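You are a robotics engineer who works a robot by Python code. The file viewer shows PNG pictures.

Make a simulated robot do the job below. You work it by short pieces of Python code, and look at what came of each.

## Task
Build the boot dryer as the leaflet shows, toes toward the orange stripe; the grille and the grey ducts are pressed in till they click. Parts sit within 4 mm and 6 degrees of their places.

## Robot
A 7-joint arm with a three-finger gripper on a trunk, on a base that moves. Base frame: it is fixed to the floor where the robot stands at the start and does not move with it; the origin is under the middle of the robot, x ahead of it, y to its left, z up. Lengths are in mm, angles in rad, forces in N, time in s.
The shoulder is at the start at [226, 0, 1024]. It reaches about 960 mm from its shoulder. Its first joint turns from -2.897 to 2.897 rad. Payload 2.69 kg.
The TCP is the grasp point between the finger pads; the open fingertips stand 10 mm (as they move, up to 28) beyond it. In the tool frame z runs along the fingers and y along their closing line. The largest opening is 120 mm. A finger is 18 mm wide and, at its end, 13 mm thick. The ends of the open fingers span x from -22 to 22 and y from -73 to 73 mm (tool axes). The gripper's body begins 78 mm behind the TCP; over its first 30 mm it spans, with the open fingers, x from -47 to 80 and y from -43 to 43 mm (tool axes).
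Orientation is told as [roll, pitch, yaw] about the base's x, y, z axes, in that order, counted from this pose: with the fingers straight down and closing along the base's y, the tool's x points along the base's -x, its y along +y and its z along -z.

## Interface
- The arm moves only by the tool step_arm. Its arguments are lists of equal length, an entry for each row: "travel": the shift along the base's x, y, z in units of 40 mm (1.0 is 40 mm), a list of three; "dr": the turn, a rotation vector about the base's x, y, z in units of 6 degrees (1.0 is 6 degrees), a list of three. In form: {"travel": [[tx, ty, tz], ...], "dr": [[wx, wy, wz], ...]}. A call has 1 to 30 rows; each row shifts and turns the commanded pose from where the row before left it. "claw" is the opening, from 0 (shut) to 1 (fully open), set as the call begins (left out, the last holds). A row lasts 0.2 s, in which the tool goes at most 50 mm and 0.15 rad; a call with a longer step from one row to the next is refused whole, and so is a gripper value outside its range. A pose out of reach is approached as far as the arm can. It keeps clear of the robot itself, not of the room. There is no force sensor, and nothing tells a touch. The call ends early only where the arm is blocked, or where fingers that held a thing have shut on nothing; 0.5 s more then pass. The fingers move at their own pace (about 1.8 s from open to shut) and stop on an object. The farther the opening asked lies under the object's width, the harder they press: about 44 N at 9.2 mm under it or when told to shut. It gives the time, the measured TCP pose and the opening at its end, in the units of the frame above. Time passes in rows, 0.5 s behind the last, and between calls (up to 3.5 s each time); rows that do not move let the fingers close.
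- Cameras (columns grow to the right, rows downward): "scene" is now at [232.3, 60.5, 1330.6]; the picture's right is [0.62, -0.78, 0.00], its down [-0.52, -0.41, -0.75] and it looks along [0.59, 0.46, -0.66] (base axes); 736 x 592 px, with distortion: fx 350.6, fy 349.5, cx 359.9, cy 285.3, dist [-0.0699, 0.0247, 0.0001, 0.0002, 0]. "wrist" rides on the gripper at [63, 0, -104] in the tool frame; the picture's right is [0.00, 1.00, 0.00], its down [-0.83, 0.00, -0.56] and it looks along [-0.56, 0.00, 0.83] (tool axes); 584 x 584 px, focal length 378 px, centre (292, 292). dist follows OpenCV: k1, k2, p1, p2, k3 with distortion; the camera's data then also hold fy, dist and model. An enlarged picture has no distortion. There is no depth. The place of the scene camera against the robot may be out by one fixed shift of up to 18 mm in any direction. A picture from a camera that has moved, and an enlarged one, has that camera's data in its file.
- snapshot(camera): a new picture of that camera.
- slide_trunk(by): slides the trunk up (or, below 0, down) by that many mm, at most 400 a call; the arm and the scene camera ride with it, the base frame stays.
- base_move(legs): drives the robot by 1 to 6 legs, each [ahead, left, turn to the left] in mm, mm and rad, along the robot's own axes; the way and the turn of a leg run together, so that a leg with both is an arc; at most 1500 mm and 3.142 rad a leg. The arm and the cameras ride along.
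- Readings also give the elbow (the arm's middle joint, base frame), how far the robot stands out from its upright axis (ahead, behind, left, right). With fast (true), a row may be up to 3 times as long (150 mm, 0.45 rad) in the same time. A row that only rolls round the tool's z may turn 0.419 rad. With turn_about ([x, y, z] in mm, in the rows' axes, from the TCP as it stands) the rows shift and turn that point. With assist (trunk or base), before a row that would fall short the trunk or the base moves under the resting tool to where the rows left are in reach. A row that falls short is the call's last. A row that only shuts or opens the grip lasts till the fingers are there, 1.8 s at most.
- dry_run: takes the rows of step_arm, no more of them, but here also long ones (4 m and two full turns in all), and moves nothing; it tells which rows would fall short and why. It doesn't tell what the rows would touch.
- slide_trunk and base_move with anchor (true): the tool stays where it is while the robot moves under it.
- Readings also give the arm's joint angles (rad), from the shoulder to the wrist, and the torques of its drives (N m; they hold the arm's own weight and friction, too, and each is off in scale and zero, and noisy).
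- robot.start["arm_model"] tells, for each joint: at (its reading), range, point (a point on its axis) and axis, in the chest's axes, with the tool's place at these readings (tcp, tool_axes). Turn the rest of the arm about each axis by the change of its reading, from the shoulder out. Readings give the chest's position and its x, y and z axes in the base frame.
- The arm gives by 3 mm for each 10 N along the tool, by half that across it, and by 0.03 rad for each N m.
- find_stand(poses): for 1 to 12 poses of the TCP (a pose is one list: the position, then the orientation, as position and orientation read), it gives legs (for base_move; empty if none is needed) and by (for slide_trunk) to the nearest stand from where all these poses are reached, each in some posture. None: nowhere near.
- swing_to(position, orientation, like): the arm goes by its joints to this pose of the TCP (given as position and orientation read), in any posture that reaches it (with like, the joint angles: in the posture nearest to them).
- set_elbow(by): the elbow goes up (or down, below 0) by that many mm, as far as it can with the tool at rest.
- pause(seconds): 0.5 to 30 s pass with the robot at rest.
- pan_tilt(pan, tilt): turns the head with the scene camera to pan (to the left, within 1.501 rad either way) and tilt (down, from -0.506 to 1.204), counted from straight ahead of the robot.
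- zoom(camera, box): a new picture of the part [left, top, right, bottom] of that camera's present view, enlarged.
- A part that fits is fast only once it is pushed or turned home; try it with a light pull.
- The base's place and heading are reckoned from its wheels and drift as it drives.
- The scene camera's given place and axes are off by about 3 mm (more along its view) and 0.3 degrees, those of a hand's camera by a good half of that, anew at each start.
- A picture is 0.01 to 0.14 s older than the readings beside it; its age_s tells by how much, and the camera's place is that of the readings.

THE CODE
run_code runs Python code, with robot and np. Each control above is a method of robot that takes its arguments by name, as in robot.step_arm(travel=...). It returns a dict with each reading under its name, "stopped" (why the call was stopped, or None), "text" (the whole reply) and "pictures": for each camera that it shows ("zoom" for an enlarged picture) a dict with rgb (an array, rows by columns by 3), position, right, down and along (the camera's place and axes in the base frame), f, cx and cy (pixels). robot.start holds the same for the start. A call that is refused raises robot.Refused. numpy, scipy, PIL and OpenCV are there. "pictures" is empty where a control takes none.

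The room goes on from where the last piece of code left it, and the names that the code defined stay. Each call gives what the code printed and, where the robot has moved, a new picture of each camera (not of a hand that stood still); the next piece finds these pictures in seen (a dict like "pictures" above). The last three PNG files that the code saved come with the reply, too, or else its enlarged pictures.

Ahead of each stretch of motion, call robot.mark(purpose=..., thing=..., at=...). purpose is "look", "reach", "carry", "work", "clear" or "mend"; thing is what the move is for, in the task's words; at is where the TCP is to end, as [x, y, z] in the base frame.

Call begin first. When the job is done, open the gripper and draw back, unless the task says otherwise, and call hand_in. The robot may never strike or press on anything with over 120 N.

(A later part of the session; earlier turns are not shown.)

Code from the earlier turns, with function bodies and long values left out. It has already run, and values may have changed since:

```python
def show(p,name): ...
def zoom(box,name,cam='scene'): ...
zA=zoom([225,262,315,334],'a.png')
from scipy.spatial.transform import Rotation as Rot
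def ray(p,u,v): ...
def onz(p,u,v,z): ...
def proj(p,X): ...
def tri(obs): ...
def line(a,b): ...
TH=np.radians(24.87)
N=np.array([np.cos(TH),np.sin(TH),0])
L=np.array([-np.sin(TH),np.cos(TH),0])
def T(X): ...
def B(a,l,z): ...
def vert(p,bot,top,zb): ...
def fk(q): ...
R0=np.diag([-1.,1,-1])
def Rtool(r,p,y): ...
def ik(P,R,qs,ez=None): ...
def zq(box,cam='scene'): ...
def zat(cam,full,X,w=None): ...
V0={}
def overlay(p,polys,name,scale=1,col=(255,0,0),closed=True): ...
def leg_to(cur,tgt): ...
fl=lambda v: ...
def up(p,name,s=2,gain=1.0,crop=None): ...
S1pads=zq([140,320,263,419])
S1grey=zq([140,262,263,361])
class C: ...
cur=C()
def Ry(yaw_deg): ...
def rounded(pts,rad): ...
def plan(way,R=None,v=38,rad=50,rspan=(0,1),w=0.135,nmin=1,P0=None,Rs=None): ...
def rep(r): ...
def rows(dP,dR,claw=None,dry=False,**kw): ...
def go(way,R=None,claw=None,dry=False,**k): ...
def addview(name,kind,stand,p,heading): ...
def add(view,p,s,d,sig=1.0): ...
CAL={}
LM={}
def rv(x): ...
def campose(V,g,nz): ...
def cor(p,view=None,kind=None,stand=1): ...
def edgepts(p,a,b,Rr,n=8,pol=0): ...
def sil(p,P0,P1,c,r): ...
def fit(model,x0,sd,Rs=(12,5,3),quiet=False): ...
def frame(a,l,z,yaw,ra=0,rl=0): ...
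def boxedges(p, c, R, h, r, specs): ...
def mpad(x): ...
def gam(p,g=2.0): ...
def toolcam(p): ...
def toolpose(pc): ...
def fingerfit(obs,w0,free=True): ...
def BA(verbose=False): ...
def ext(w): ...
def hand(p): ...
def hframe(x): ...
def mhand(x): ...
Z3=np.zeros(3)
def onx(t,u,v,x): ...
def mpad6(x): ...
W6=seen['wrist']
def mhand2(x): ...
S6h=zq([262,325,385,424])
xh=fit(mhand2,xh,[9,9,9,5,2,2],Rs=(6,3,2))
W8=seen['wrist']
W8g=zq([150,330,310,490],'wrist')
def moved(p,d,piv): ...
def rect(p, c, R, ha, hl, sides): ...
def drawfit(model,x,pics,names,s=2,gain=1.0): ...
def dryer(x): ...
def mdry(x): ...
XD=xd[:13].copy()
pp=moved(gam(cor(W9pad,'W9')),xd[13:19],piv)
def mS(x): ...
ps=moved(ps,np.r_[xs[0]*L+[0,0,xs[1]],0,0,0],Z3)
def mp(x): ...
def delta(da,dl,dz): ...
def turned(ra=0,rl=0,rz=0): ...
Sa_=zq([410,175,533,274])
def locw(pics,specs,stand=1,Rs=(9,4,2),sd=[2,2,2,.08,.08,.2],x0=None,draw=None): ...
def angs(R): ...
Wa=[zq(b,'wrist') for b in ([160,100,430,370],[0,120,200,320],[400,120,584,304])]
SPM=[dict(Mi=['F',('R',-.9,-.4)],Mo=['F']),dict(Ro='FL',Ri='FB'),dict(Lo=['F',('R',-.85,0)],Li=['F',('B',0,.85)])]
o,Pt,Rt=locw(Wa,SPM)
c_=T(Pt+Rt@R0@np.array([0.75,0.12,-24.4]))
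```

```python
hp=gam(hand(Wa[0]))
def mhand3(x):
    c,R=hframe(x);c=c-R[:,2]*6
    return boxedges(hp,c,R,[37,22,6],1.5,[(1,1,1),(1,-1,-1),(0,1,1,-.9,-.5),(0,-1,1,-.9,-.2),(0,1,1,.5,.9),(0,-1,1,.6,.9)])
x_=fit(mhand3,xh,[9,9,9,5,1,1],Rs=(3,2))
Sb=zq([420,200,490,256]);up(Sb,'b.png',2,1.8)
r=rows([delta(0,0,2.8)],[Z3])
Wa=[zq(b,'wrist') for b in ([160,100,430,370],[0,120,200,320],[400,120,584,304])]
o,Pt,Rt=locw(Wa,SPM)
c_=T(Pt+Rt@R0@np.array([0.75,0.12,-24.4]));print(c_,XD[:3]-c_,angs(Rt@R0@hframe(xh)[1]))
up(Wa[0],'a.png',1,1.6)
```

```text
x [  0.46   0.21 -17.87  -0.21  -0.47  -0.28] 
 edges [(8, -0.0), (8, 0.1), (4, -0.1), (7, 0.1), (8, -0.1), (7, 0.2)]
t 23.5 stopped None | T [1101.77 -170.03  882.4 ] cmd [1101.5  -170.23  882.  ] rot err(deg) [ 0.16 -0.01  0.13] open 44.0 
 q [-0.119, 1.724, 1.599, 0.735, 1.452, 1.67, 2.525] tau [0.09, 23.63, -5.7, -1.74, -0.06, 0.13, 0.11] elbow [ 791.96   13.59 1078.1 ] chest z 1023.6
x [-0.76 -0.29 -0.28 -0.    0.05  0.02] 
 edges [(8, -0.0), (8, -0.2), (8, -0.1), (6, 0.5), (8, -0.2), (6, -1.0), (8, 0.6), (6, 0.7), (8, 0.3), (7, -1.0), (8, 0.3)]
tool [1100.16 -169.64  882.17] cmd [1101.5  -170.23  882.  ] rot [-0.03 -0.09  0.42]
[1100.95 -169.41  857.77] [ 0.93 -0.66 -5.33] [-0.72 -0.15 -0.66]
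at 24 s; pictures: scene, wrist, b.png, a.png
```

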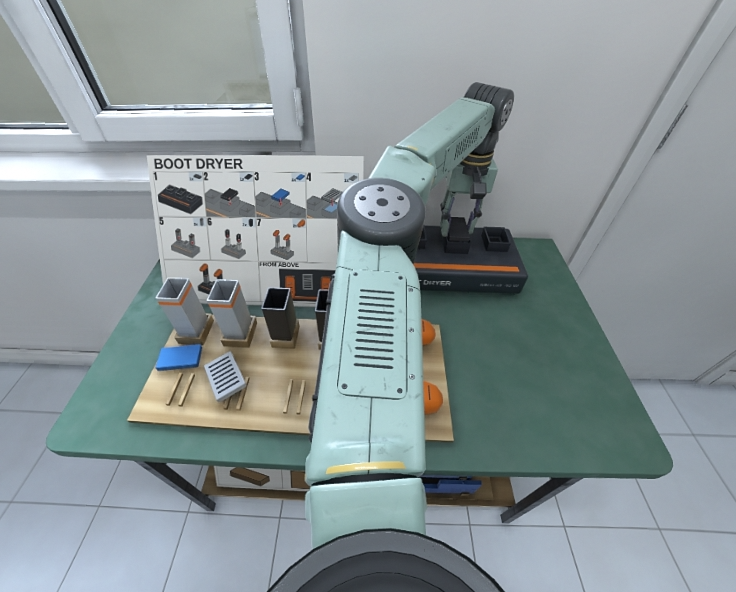

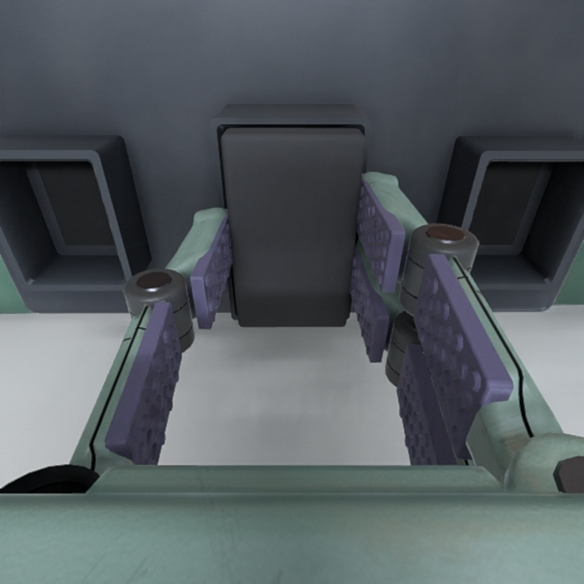

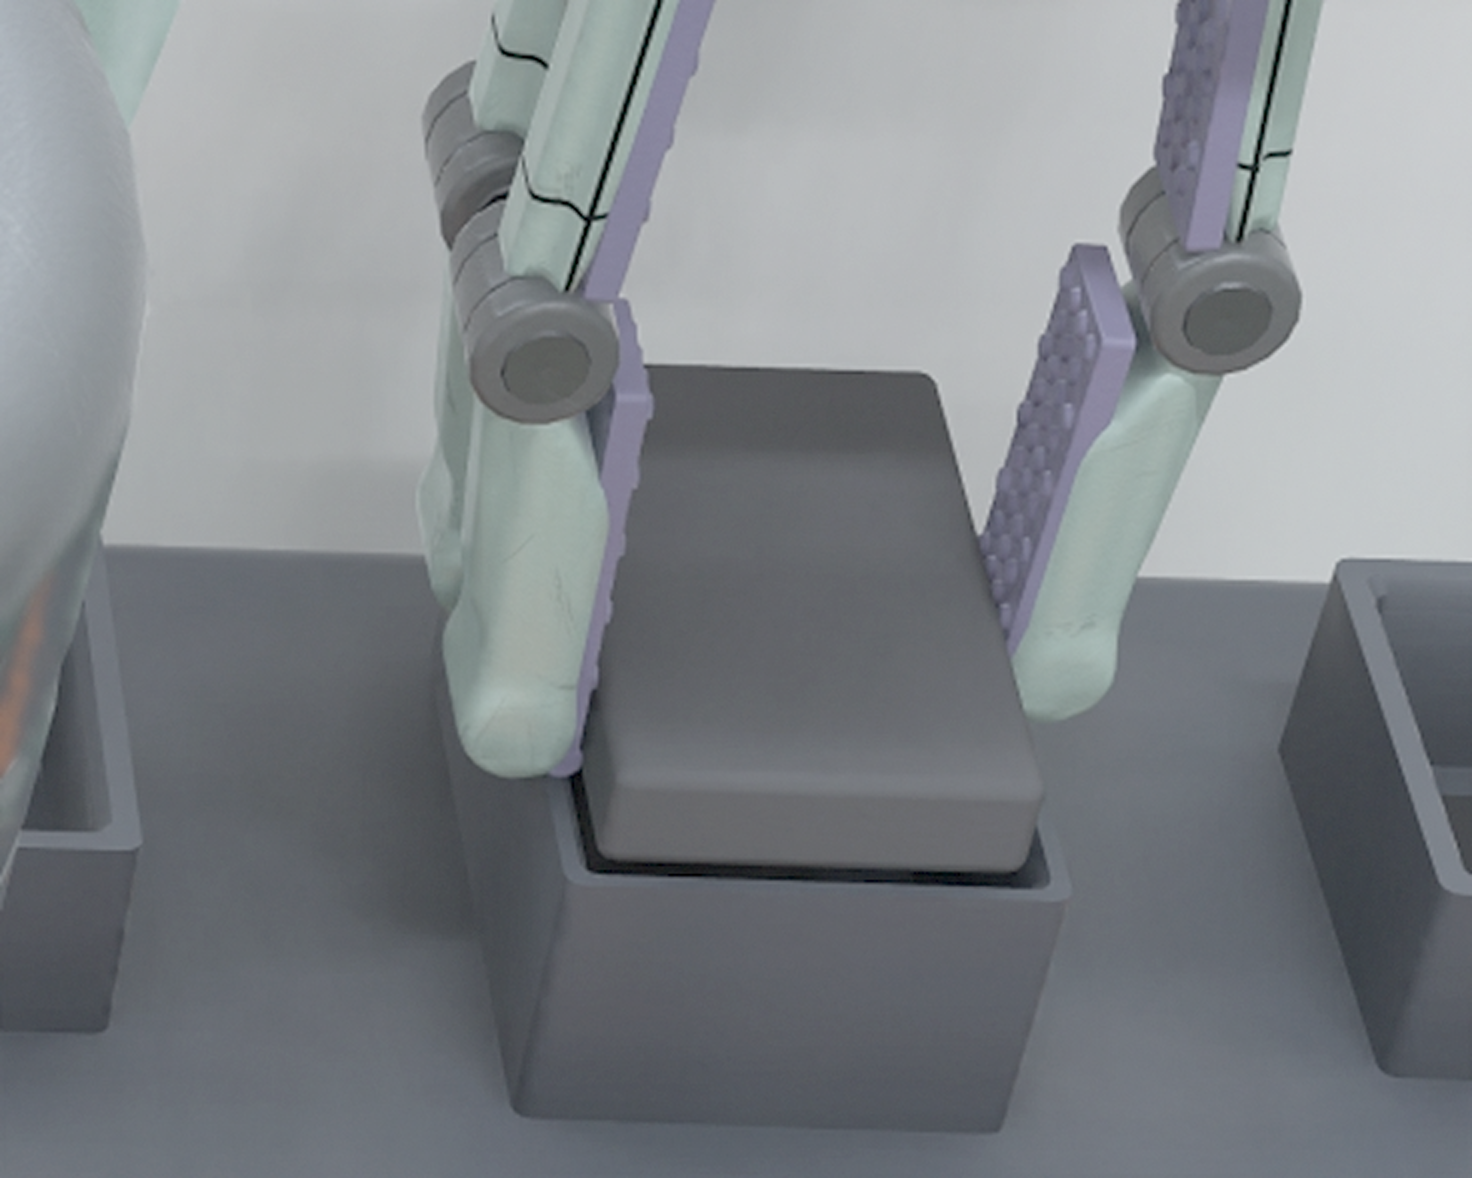

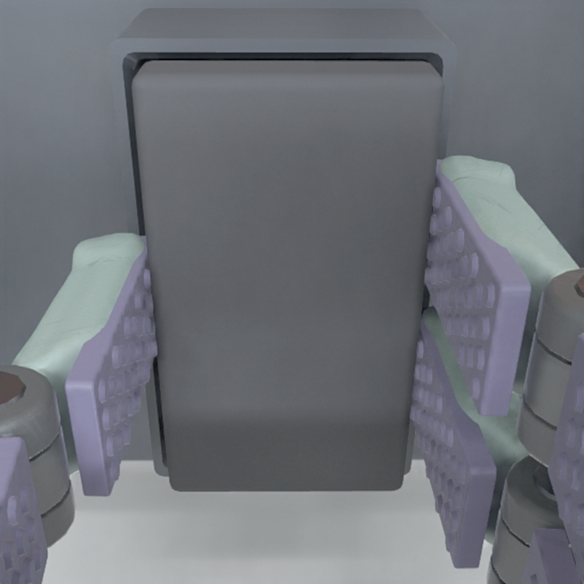

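```python
r=rows([delta(0.1,-0.2,1.4)],[Z3])
Wa=[zq(b,'wrist') for b in ([160,100,430,370],[0,120,200,320],[400,120,584,304])]
o,Pt,Rt=locw(Wa,SPM)
c_=T(Pt+Rt@R0@np.array([0.6,0.15,-24.2]));print(c_,XD[:3]-c_,angs(Rt@R0@hframe(xh)[1]))
up(Wa[0],'a.png',1,1.6)
```

```text
t 24.0 stopped None | T [1100.15 -169.94  881.1 ] cmd [1101.6  -170.43  883.4 ] rot err(deg) [-0.01 -0.    0.07] open 44.0 
 q [-0.119, 1.724, 1.599, 0.733, 1.452, 1.67, 2.527] tau [0.32, 24.33, -5.86, -2.03, 0.03, 0.12, 0.07] elbow [ 790.85   13.34 1080.3 ] chest z 1023.6
x [-1.23  0.89 -0.16 -0.05  0.02  0.07] 
 edges [(8, -0.3), (8, 0.2), (8, -0.0), (6, 0.5), (8, -0.4), (6, -1.0), (8, 0.4), (6, 0.7), (8, 0.2), (7, -1.0), (8, 0.5)]
tool [1100.22 -169.69  882.75] cmd [1101.6  -170.43  883.4 ] rot [0.02 0.03 0.39]
[1100.81 -169.41  858.55] [ 1.07 -0.65 -6.11] [-0.75 -0.11 -0.54]
at 24 s; pictures: scene, wrist, a.png
```

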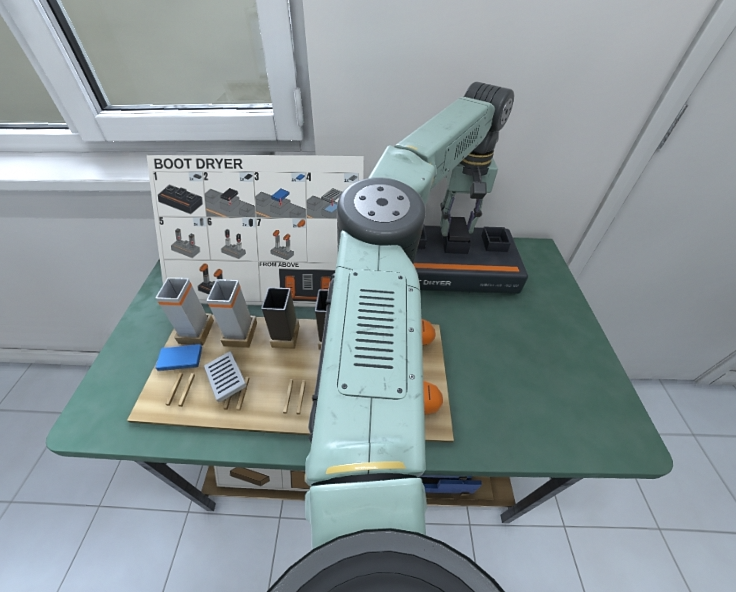

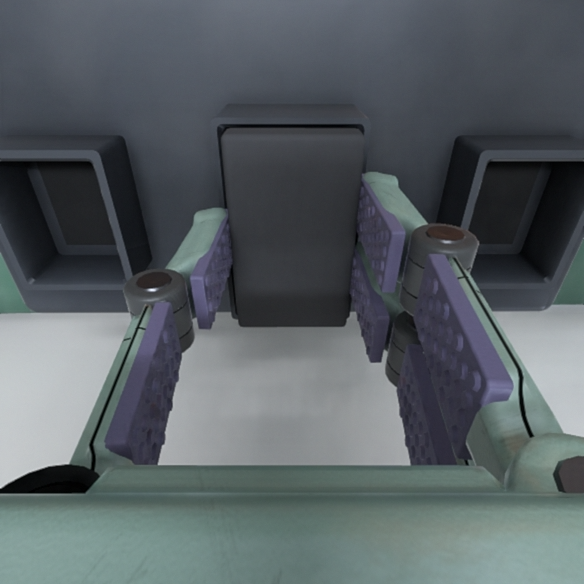

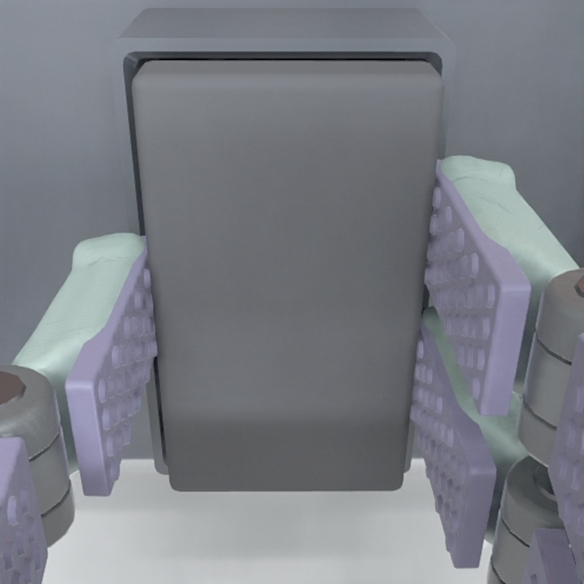

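```python
r=rows([delta(1.0,-0.6,0.2),Z3,delta(0,0,-1.5),delta(0,0,-1.8)],[Z3]*4)
Wa=[zq(b,'wrist') for b in ([160,100,430,370],[0,120,200,320],[400,120,584,304])]
o,Pt,Rt=locw(Wa,SPM)
c_=T(Pt+Rt@R0@np.array([0.6,0.15,-24.2]));print(c_,XD[:3]-c_,angs(Rt@R0@hframe(xh)[1]))
up(Wa[0],'a.png',1,1.6)
```

```text
t 25.2 stopped None | T [1102.95 -170.57  882.5 ] cmd [1102.6  -171.03  880.3 ] rot err(deg) [-0.07  0.05  0.24] open 44.0 
 q [-0.11, 1.723, 1.599, 0.719, 1.454, 1.67, 2.532] tau [0.72, 23.11, -5.5, -1.23, -0.12, -0.05, 0.03] elbow [ 790.95    8.33 1079.6 ] chest z 1023.7
x [ 0.43 -0.36  1.54 -0.12  0.   -0.01] 
 edges [(8, -0.0), (8, 1.5), (8, -0.3), (6, 0.5), (8, -0.7), (6, -1.0), (8, 0.5), (6, 0.9), (8, 0.0), (6, -1.1), (8, 0.2)]
tool [1101.28 -170.84  882.41] cmd [1102.6  -171.03  880.3 ] rot [-0.09 -0.01  0.4 ]
[1101.89 -170.6   858.21] [-0.01  0.54 -5.76] [-0.74 -0.22 -0.58]
at 25 s; pictures: scene, wrist, a.png
```

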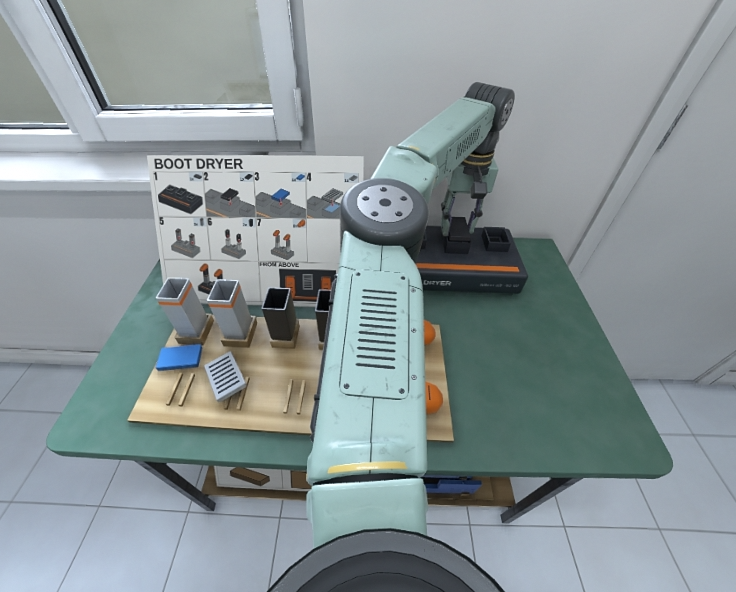

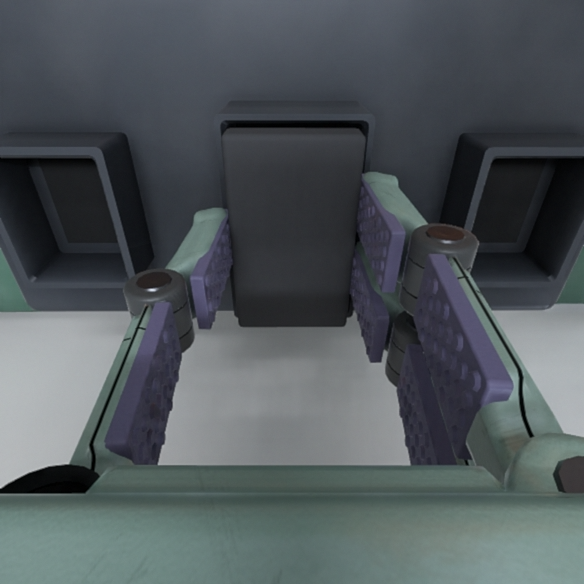

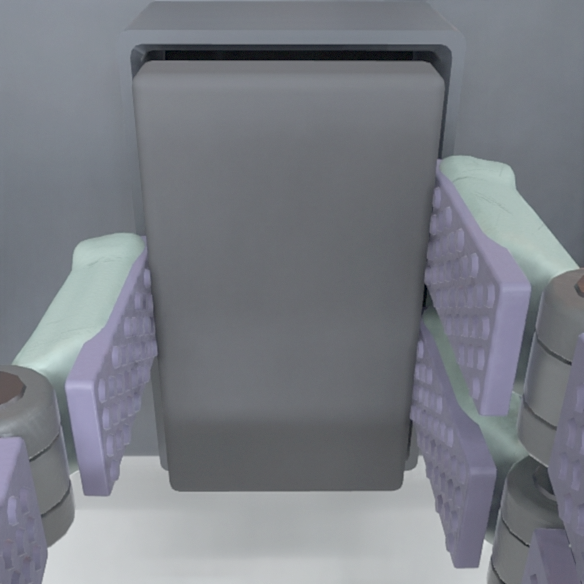

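```python
robot.mark(purpose='clear',thing='black filter pad',at=fl(cur.P+[0,0,40]))
r=rows([Z3,Z3,delta(0,0,8),delta(-2,0,16),delta(-8,2,16)],[Z3]*5,claw=90)
Wb=zq([160,60,430,330],'wrist');up(Wb,'a.png',2,2)
```

```text
t 27.3 stopped None | T [1093.21 -169.7   920.5 ] cmd [1092.6  -169.03  920.3 ] rot err(deg) [-0.19 -0.06  0.24] open 89.3 
 q [-0.131, 1.778, 1.574, 0.754, 1.429, 1.721, 2.512] tau [0.3, 23.02, -5.4, -2.14, 0.04, 0.14, 0.08] elbow [ 787.9    16.25 1096.2 ] chest z 1023.6
at 27 s; pictures: scene, wrist, a.png
```

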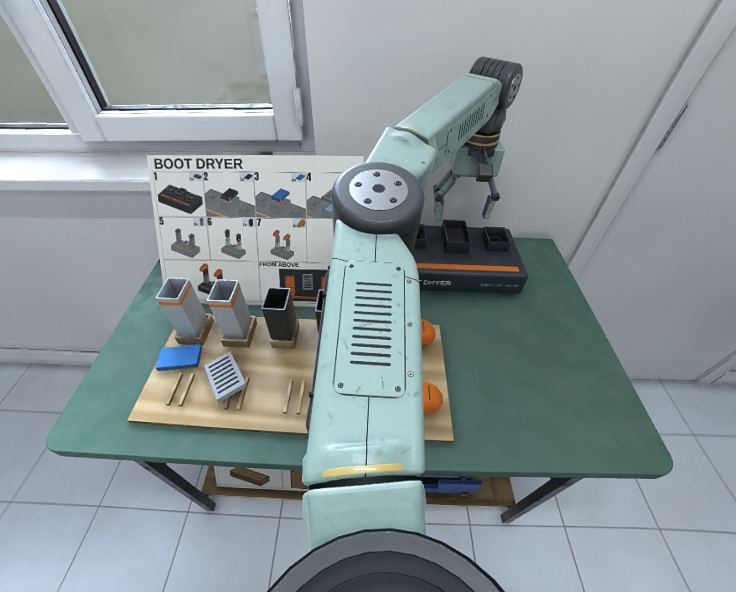

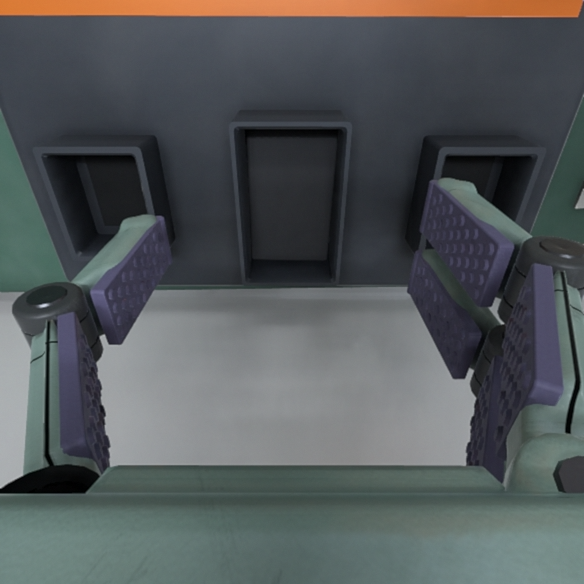

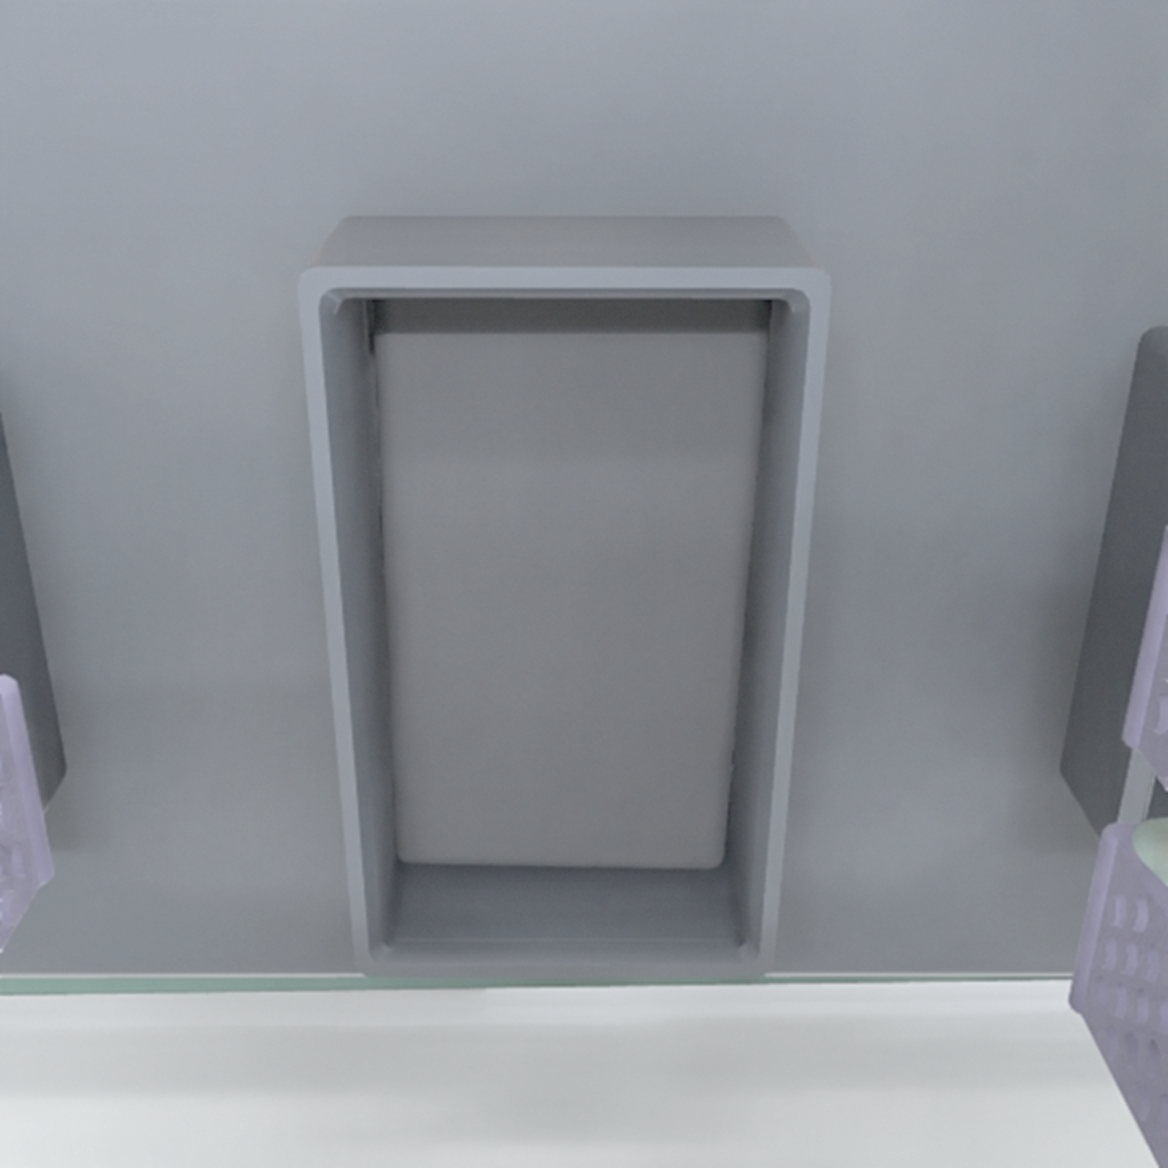

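```python
o,Pt,Rt=locw([Wb],[dict(Mo='FLR',Mi='FLR')],sd=[2,2,2,.08,.08,.2],Rs=(4,2))
ob_=o[0]
def mb(x):
    c,R=frame(*x[:6]);return boxedges(ob_,c,R,[37,22,6],1.5,[(1,1,1),(0,1,1,-.7,.9),(0,-1,1,-.7,.9)])
x_=fit(mb,[XD[0],XD[1],827.4,-0.7,0,0],[.5,.5,5,1,1,2],Rs=(4,2))
# blue pad
pS=cor(S1pads,'S');p0=cor(zA,'S0');pG=cor(S1grey,'S');pG0=cor(V0['grey'],'S0')
P=np.array([T(onz(pS,u/2,v/2,779.5)) for u,v in [(271,332),(742,283),(692,515),(197,568)]]);print(P,P.mean(0))
def mbl(x):
    c,R=frame(*x[:4]);h=x[4:7]/2
    return boxedges(pS,c,R,h,1.5,[(1,1,1),(1,-1,-1),(0,-1,-1),(0,1,1),(2,-1,1,-.7,.7),(2,1,-1,-.7,.7)])+boxedges(p0,c,R,h,1.5,[(1,1,1),(1,-1,-1),(0,-1,-1),(0,1,1)])
m=P.mean(0);xb=fit(mbl,[m[0],m[1],773.5,9.5,44,74,12],[5,5,2,3,2,2,2],Rs=(6,3,2))
print('board z',T(LM['bFR']),T(LM['r1']))
XG=[]
for pts in ([(341,185),(601,195),(463,441),(191,429)],[(922,208),(1187,217),(1085,467),(808,455)]):
    P=np.array([T(onz(pG,u/2,v/2,893)) for u,v in pts]);m=P.mean(0)
    def mg(x):
        c,R=frame(*x[:4]);return [e+(s,) for e,s in zip(rect(pG,c,R,x[4]/2,x[5]/2,'FBLR')+rect(pG0,c,R,x[4]/2,x[5]/2,'FBLR'),[1,-1,1,-1]*2)]
    print(P)
    XG.append(fit(mg,[m[0],m[1],893,0,50,40],[9,9,9,3,3,3],Rs=(6,3,2)))
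drawfit(mg,XG[-1],[pG,pG0],['a.png','b.png'],s=1)
print('holder1',[T(onz(pG,u/2,v/2,767.5)) for u,v in [(468,963),(772,976),(896,686)]])
# box on the far side of the hand
p6=cor(S6h,'S');Pt6,Rt6=toolpose(cor(W6,'W6'))
for u,v in [(222,538),(210,372),(230,158)]:
    o_,d_=ray(p6,u/2,v/2);o_=Rt6.T@(o_-Pt6);d_=Rt6.T@d_
    print([o_+d_*(y-o_[1])/d_[1] for y in (24,20,-20,-24)])
for u,v in [(400,757),(390,512)]:
    o_,d_=ray(p6,u/2,v/2);o_=Rt6.T@(o_-Pt6);d_=Rt6.T@d_;print('palm',o_+d_*(43-o_[1])/d_[1])
Pt9,Rt9=toolpose(pp)
o_,d_=ray(ps,585/2,124/2);o_=Rt9.T@(o_-Pt9);d_=Rt9.T@d_;print([o_+d_*(x-o_[0])/d_[0] for x in (22,-47)])
```

```text
x [-0.38  0.27 -1.26 -0.    0.   -0.06] 
 edges [(8, -0.0), (8, 0.0), (8, -0.0), (8, -0.0), (8, 0.0), (8, -0.0)]
tool [1092.31 -169.62  921.63] cmd [1092.6  -169.03  920.3 ] rot [-0.05 -0.17  0.48]
x [1102.24 -169.81  825.08   -1.58    0.09   -0.29] 
 edges [(8, 0.1), (8, 0.2), (6, -0.6)]
[[817.11 404.47 779.5 ]
 [829.35 332.29 779.5 ]
 [786.66 324.63 779.5 ]
 [774.58 396.94 779.5 ]] [801.92 364.58 779.5 ]
x [802.32 365.27 773.55   9.62  43.54  73.67  11.83] 
 edges [(7, 0.1), (8, -0.3), (8, -0.0), (8, 0.2), (8, 0.1), (8, 0.0), (7, -0.1), (8, -0.1), (8, -0.0), (8, -0.0)]
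board z [ 674.88 -118.38  766.86] [771.1  350.63 773.77]
[[891.07 377.44 893.  ]
 [890.51 337.28 893.  ]
 [840.53 337.89 893.  ]
 [841.26 377.63 893.  ]]
x [866.37 358.11 892.32  -0.88  50.04  40.11] 
 edges [(8, -0.0), (8, 0.0), (8, 0.0), (8, 0.0), (8, -0.0), (8, 0.0), (8, -0.0), (8, 0.0)]
[[889.69 287.91 893.  ]
 [889.37 247.46 893.  ]
 [839.14 247.86 893.  ]
 [839.84 287.86 893.  ]]
x [865.26 268.34 892.13  -0.87  50.12  40.1 ] 
 edges [(8, 0.0), (8, 0.0), (8, -0.0), (8, -0.1), (8, -0.0), (8, -0.0), (8, -0.0), (8, 0.1)]
holder1 [array([835.85, 383.18, 767.5 ]), array([835.28, 332.35, 767.5 ]), array([895.74, 331.98, 767.5 ])]
[array([ -45.63,   24.  , -104.66]), array([-46.15,  20.  , -97.78]), array([-51.35, -20.  , -29.07]), array([-51.87, -24.  , -22.19])]
[array([ -45.55,   24.  , -139.05]), array([ -46.07,   20.  , -132.75]), array([-51.26, -20.  , -69.67]), array([-51.78, -24.  , -63.37])]
[array([ -41.98,   24.  , -178.32]), array([ -42.44,   20.  , -172.66]), array([ -47.05,  -20.  , -116.03]), array([ -47.51,  -24.  , -110.36])]
palm [-25.31  43.   -88.53]
palm [ -25.88   43.   -141.89]
[array([ 22.  ,  22.32, -77.69]), array([-47.  ,   3.59, -39.01])]
at 27 s; pictures: a.png, b.png
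```

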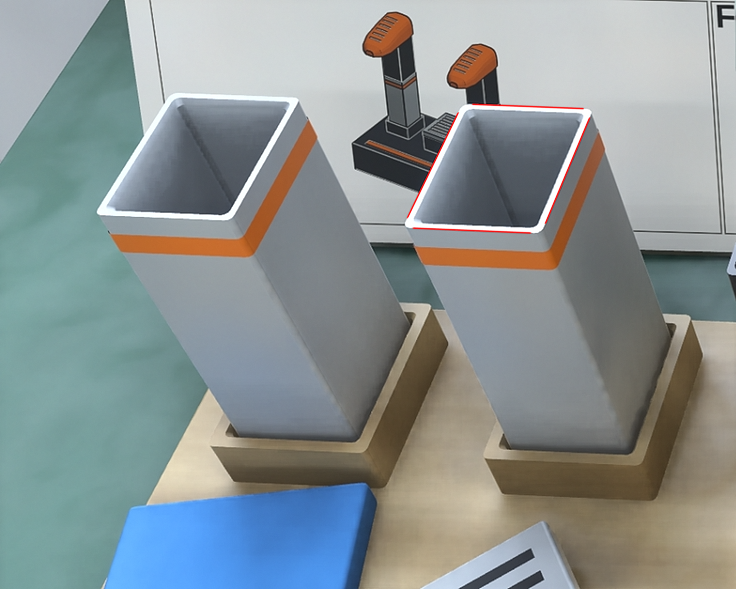

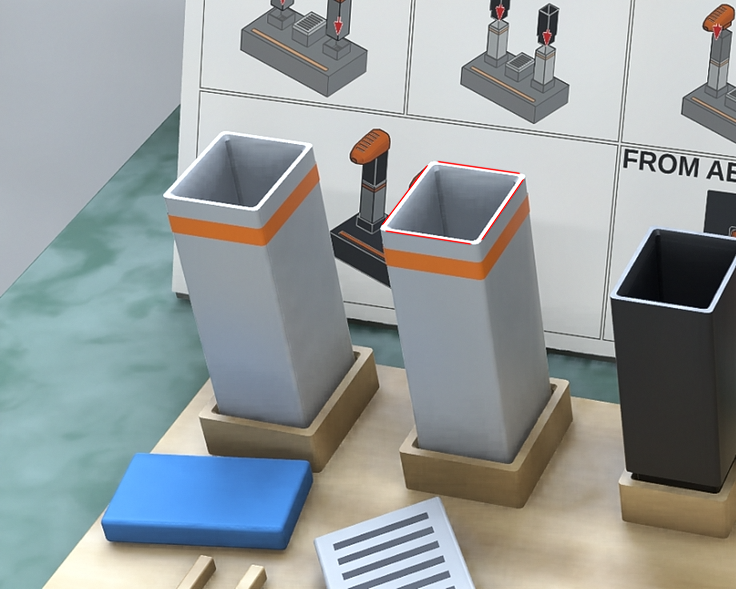

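```python
c,Ro=frame(*xb[:4])
TILT=-3.5
Rg=Ro@rv([0,np.radians(TILT),0])@R0
up_=-Rg[:,2]
tip=c+Ro@np.array([-7,0,6-8.7]);tgt=tip+up_*24.4
print(T(tgt),[T(tgt+Rg@np.array(v)) for v in ([-47,-14.5,-88],[-47,-14.5,-98],[-27,-43,-88])])
hov=tgt+up_*50
way=[B(900,-70,945),B(775,355,945),hov]
go(way,Rg,dry=True,rad=[120,70],v=45)
robot.mark(purpose='reach',thing='blue filter pad',at=fl(tgt))
r=go(way,Rg,claw=86,rad=[120,70],v=45)
```

```text
[793.95 363.85 795.21] [array([837.33, 356.5 , 885.91]), array([836.73, 356.4 , 895.9 ]), array([822.41, 325.06, 884.69])]
20 every row is in reach
t 31.7 stopped None | T [792.73 364.07 847.4 ] cmd [790.94 363.34 845.12] rot err(deg) [-0.18  0.03  0.11] open 86.3 
 q [-1.719, 1.599, 1.443, 1.824, 1.525, 1.63, 2.85] tau [0.1, 15.57, -9.11, -1.44, 0.19, -0.13, 0.09] elbow [ 417.62  369.97 1035.1 ] chest z 1023.1
at 32 s; pictures: scene, wrist
```

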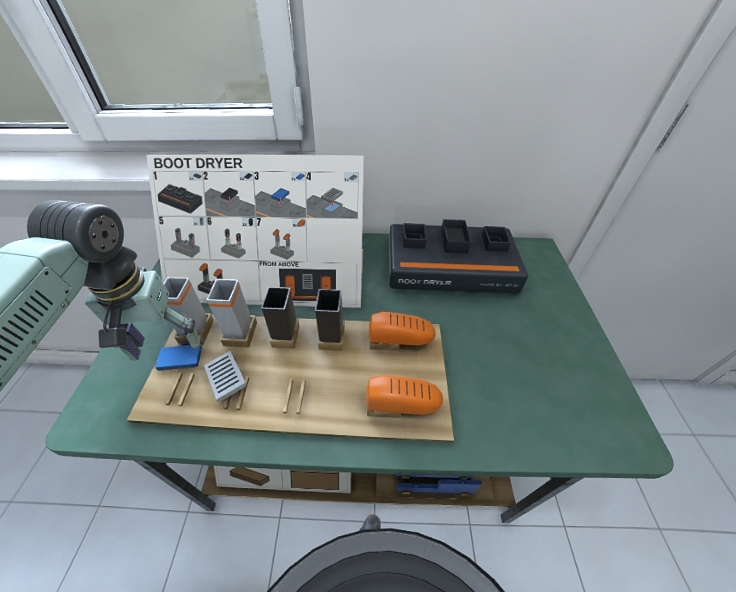

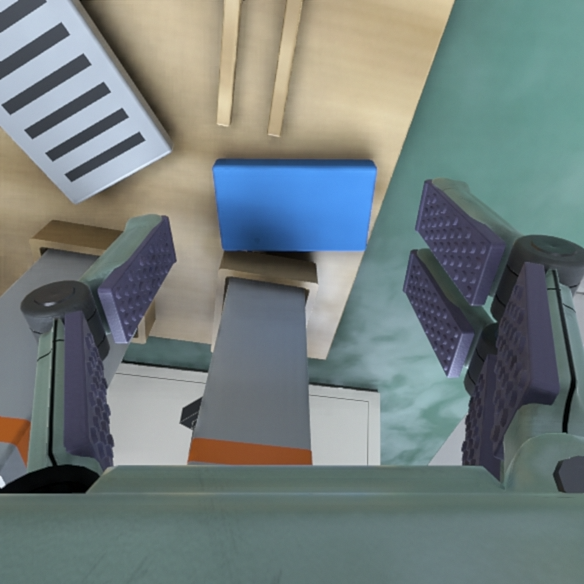

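```python
W10=seen['wrist'];S10=seen['scene']
W10p=zq([185,100,405,320],'wrist');W10g=zq([0,0,220,220],'wrist')
S10b=zq([245,270,368,369]);S10h=zq([90,255,213,354])
up(W10p,'a.png');up(W10g,'b.png');up(S10h,'c.png',1)
```

```text
at 32 s; pictures: a.png, b.png, c.png
```

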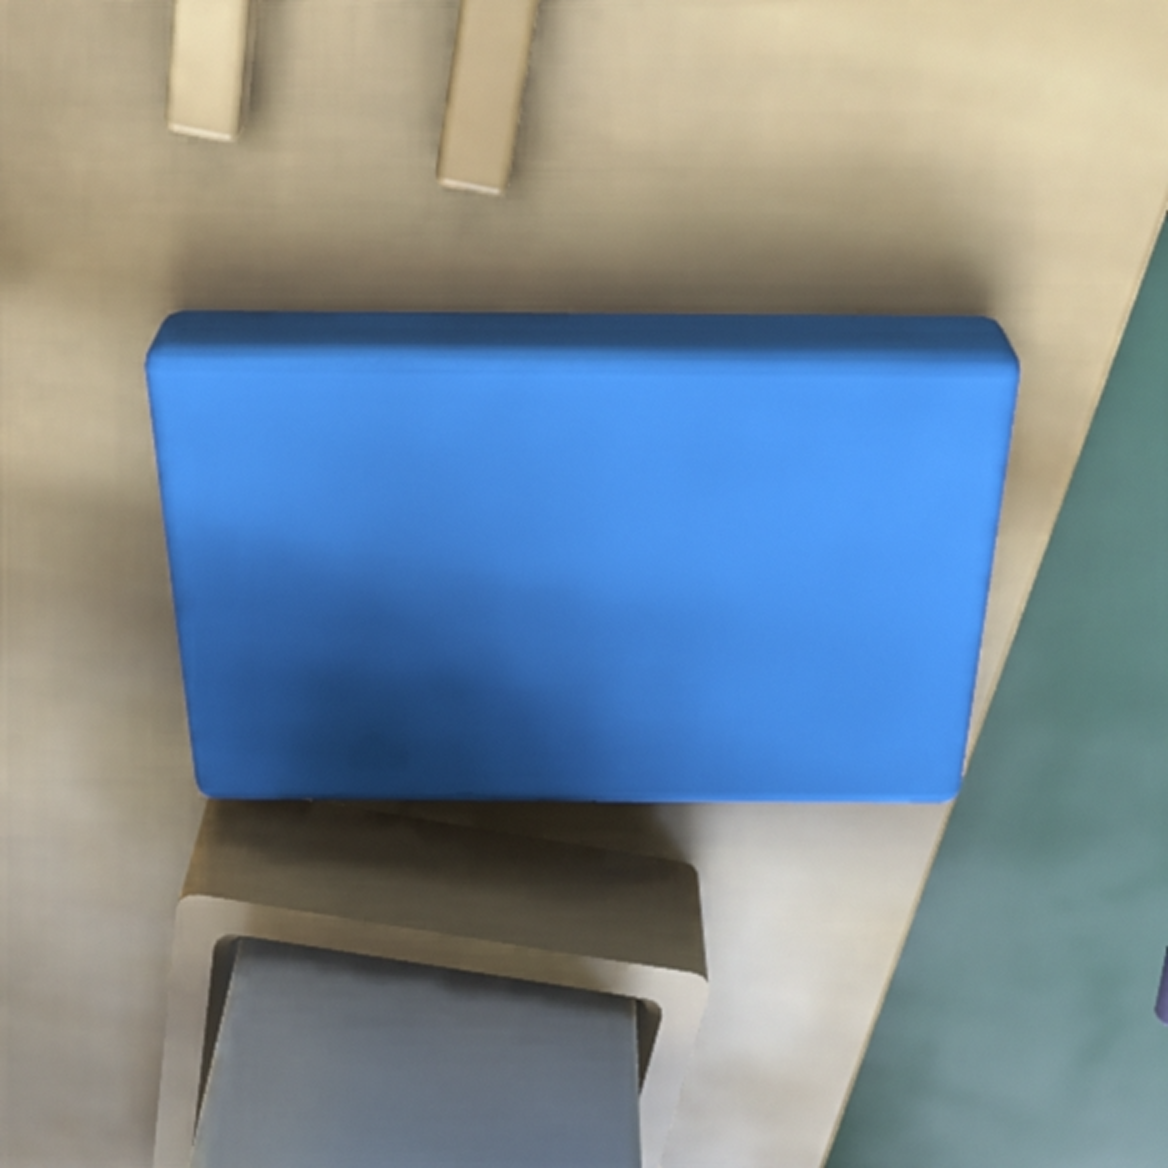

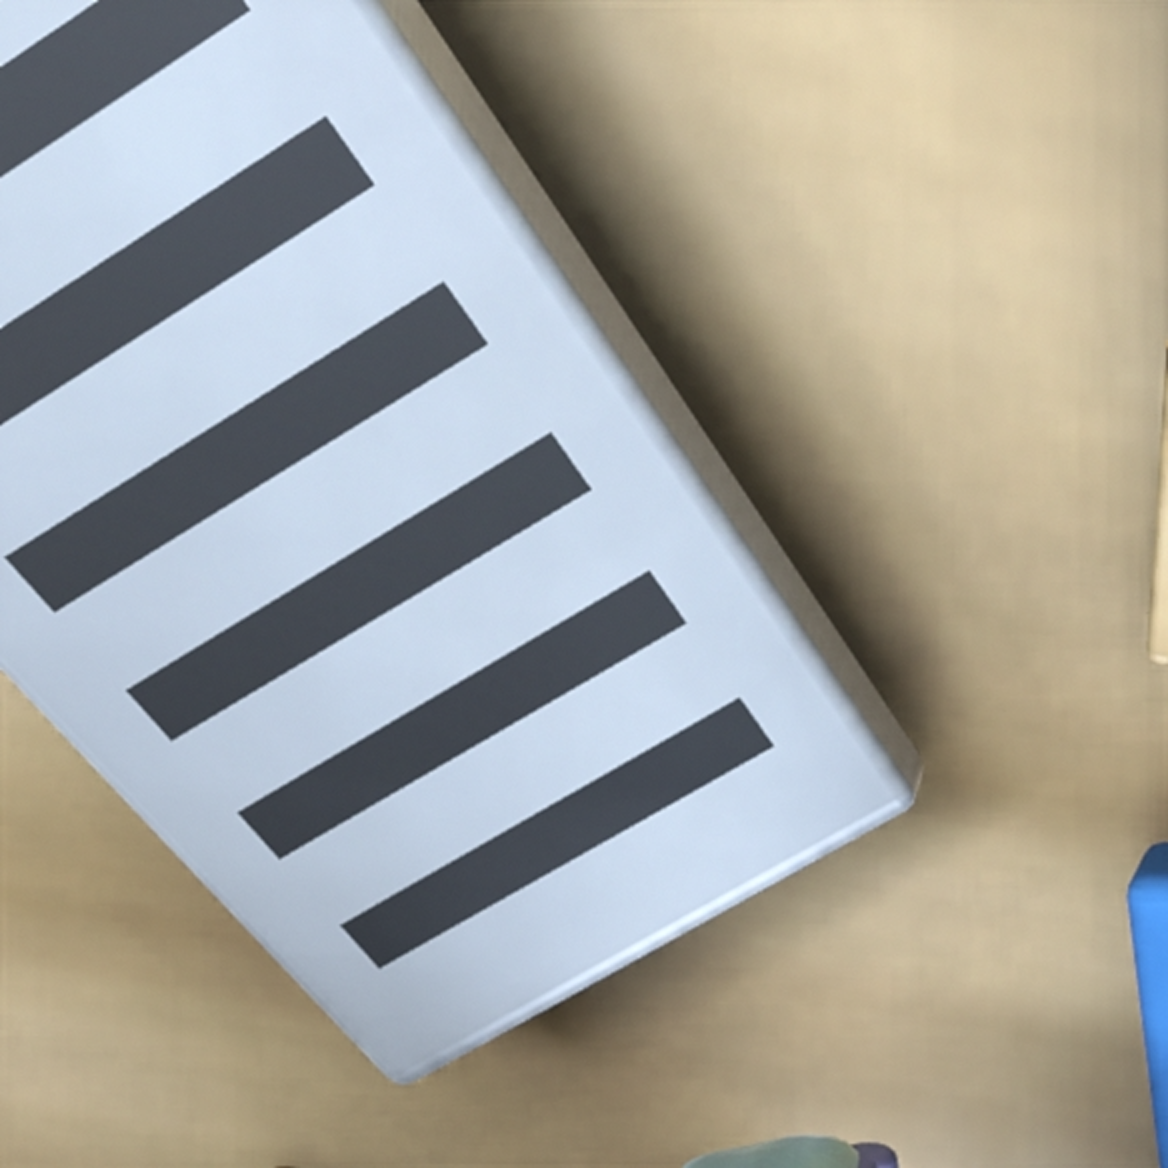

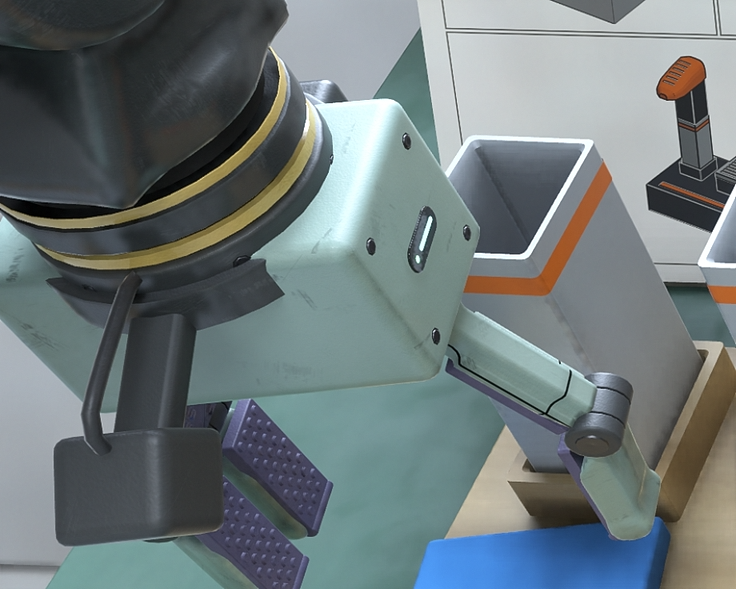

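```python
gOLD=CAL['g'].copy();MOLD=T(np.mean([LM[k] for k in ('Mfl','Mfr','Mbl','Mbr')],0))
addview('W10','w',1,W10,0.421);add('W10',W10g,2,dict(g1=(774,745),g2=(380,969)),.8);add('W10',W10p,2,dict(r1=(472,190),r2=(203,137)),1.5)
addview('W8','w',1,W8,0.421);add('W8',W8g,1,dict(g3=(322,254),g4=(440,339),g1=(160,389),r4=(216,131)),1.5)
BA()
MN=T(np.mean([LM[k] for k in ('Mfl','Mfr','Mbl','Mbr')],0));print('dryer shift',MN-MOLD);XD[:3]+=MN-MOLD
pS=cor(S1pads,'S');p0=cor(zA,'S0');pw=cor(W10p,'W10')
def mbl(x):
    c,R=frame(*x[:4]);h=x[4:7]/2
    return boxedges(pS,c,R,h,1.5,[(1,1,1),(1,-1,-1),(0,-1,-1),(0,1,1),(2,-1,1,-.7,.7),(2,1,-1,-.7,.7)])+boxedges(p0,c,R,h,1.5,[(1,1,1),(1,-1,-1),(0,-1,-1),(0,1,1)])+boxedges(pw,c,R,h,1.5,[(1,1,1),(1,-1,-1),(0,-1,1),(0,1,1)])
xb=fit(mbl,xb,[5,5,2,3,2,2,2],Rs=(8,3,2))
Pt,Rt=toolpose(pw);print('tool',T(Pt),'cmd',T(cur.P),'rot',np.degrees(T(Rot.from_matrix(Rt@cur.R.T).as_rotvec())))
for k in ['g1','g2','g3','g4','r1','r2']:print(k,T(LM[k]))
print('duct front',[T(onz(pw,u/2,v/2,788)) for u,v in [(240,938),(634,1000)]])
```

```text
rms 0.36 bad []
g [-0.43  1.49  3.66 -0.58  1.93  0.88 -0.77 -0.92  3.17 -2.    3.63  1.06
 10.13  7.66 -1.21 -1.16 -0.32 -4.22  4.83  3.29  0.    0.    0.  ]
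S0 [-0.    0.    0.08  0.21  0.55  0.01]
S [ 0.01  0.02 -0.08 -0.41 -0.45 -0.1 ]
W1 [-0.42  0.    0.11  0.12  0.29  0.07]
W2 [-0.12  0.16  0.94  0.14 -0.79  0.39]
W3 [-0.17  0.1  -0.12  0.01  0.09  0.07]
W5 [ 0.51 -0.06 -0.2   0.3   0.15 -0.26]
W6 [-0.32 -0.33 -0.19 -0.26  0.05  0.33]
W9 [ 0.11  0.25 -0.39  0.13  0.03 -0.11]
W10 [-0.12 -0.35  0.12 -0.21  0.03  0.05]
W8 [ 0.51  0.15 -0.11  0.   -0.24 -0.51]
dryer shift [-0.26 -0.19  0.02]
x [802.38 365.61 773.18   9.72  43.52  73.5   11.85] 
 edges [(7, 0.3), (8, -0.2), (8, 0.2), (7, -0.1), (8, -0.2), (8, 0.2), (7, 0.1), (8, 0.0), (8, 0.2), (7, -0.6), (8, -0.4), (8, 0.1), (8, -0.4), (8, 0.7)]
tool [790.91 362.71 846.7 ] cmd [790.94 363.34 845.12] rot [-0.2   0.04  0.43]
g1 [779.53 299.46 783.5 ]
g2 [801.4  268.7  787.89]
g3 [748.86 232.28 793.62]
g4 [727.01 263.19 789.16]
r1 [771.14 350.96 773.56]
r2 [770.91 329.13 773.56]
duct front [array([838.42, 339.2 , 788.  ]), array([839.04, 377.5 , 788.  ])]
at 32 s; pictures: none, as the robot has not moved
```

```python
c,Ro=frame(*xb[:4])
Rg=Ro@rv([0,np.radians(TILT),0])@R0
tip=c+Ro@np.array([-7.5,0,6-8.7]);tgt=tip-Rg[:,2]*24.4
Rc=Rg@Rt.T@cur.R
r=go([cur.P+tgt-Pt],Rc,v=16,rspan=(0,.5))
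Wc=zq([150,120,440,410],'wrist');hp=hand(Wc)
def mhandB(x):
    c,R=hframe(x);c=c-R[:,2]*6
    return boxedges(hp,c,R,[21.9,36.9,6],1.5,[(1,1,1),(1,-1,-1),(0,1,1),(0,-1,1),(2,-1,1,-.7,.7),(2,-1,-1,-.7,.7)])
xh=fit(mhandB,[8,0,-16,0,0,3.5],[9,9,9,5,.5,.5],Rs=(10,4,2))
drawfit(mhandB,xh,[hp],['a.png'],s=1)
```

```text
t 33.3 stopped None | T [793.83 364.78 793.4 ] cmd [793.55 364.73 793.25] rot err(deg) [0.07 0.15 0.47] open 86.3 
 q [-1.723, 1.538, 1.534, 1.834, 1.614, 1.559, 2.85] tau [-0.64, 15.64, -9.35, -0.38, 0.23, -0.15, 0.05] elbow [ 417.9   369.85 1011.3 ] chest z 1023.0
x [  9.8   -0.81 -15.27  -0.23  -0.15   3.57] 
 edges [(8, -0.0), (8, 0.2), (8, 0.0), (8, 0.0), (8, -0.0), (8, 0.0)]
at 33 s; pictures: scene, wrist, a.png
```

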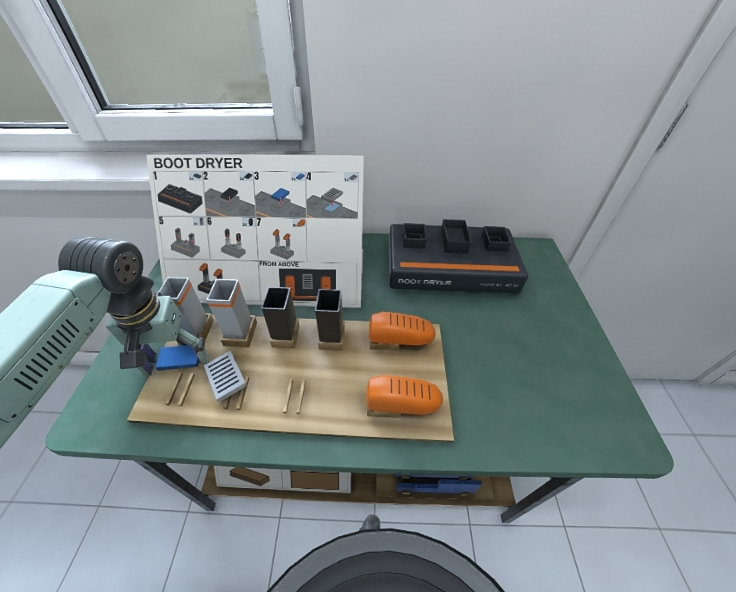

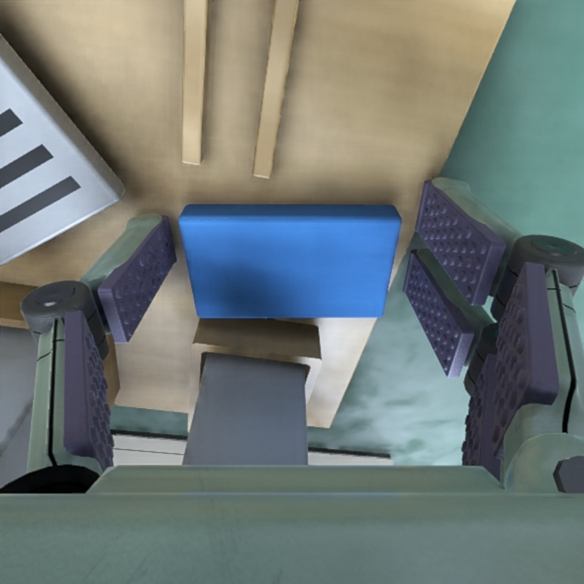

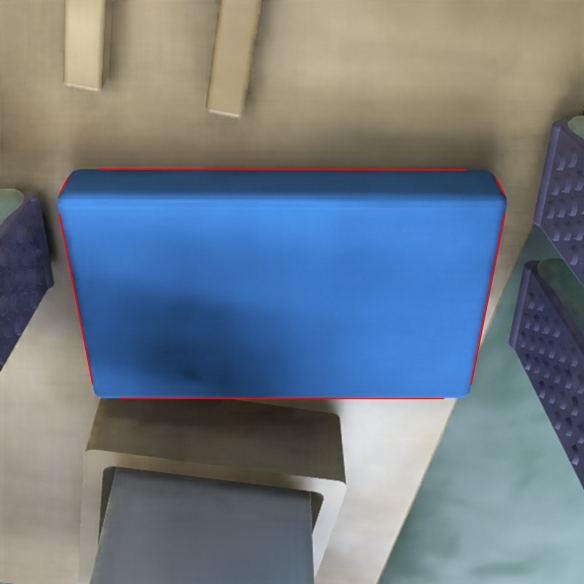

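```python
r=rows([delta(0,-0.4,0.8),Z3,Z3],[Z3]*3,claw=68.5)
Wc=zq([150,120,440,410],'wrist');hp=hand(Wc)
xh=fit(mhandB,xh,[9,9,9,5,.5,1],Rs=(8,4,2))
if abs(r['opening']-73.8)<1.2 and xh[2]>-17.5:
    robot.mark(purpose='carry',thing='blue filter pad',at=fl(B(XD[0],XD[1]-8,879)))
    r=go([cur.P+delta(-5,-1,28)],v=10)
    Wc=zq([150,120,440,410],'wrist');hp=hand(Wc)
    xh=fit(mhandB,xh,[9,9,9,5,.5,1],Rs=(8,4,2))
drawfit(mhandB,xh,[hp],['a.png'],s=1)
```

```text
t 34.7 stopped None | T [793.32 363.69 793.1 ] cmd [793.55 364.33 794.05] rot err(deg) [ 0.29  0.24 -0.15] open 74.4 
 q [-1.723, 1.541, 1.532, 1.838, 1.613, 1.56, 2.855] tau [0.13, 15.33, -9.04, -0.46, -0.04, -0.15, 0.02] elbow [ 417.94  372.8  1011.3 ] chest z 1023.0
x [  9.98   0.08 -16.84   0.25  -0.23   3.83] 
 edges [(8, 0.1), (8, 0.1), (8, 0.2), (6, 0.0), (4, -0.3), (8, -0.0)]
t 35.8 stopped None | T [787.67 362.67 823.2 ] cmd [788.55 363.33 822.05] rot err(deg) [ 0.15 -0.01 -0.1 ] open 74.4 
 q [-1.735, 1.576, 1.487, 1.848, 1.564, 1.593, 2.855] tau [0.15, 16.0, -9.34, -0.68, 0.09, 0.01, 0.0] elbow [ 414.06  369.64 1027.2 ] chest z 1023.0
x [ 10.37  -0.2  -17.79   0.2   -0.17   3.  ] 
 edges [(8, 0.4), (8, -0.2), (2, -1.1), (6, -0.2), (7, 0.1), (7, 0.2)]
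at 36 s; pictures: scene, wrist, a.png
```

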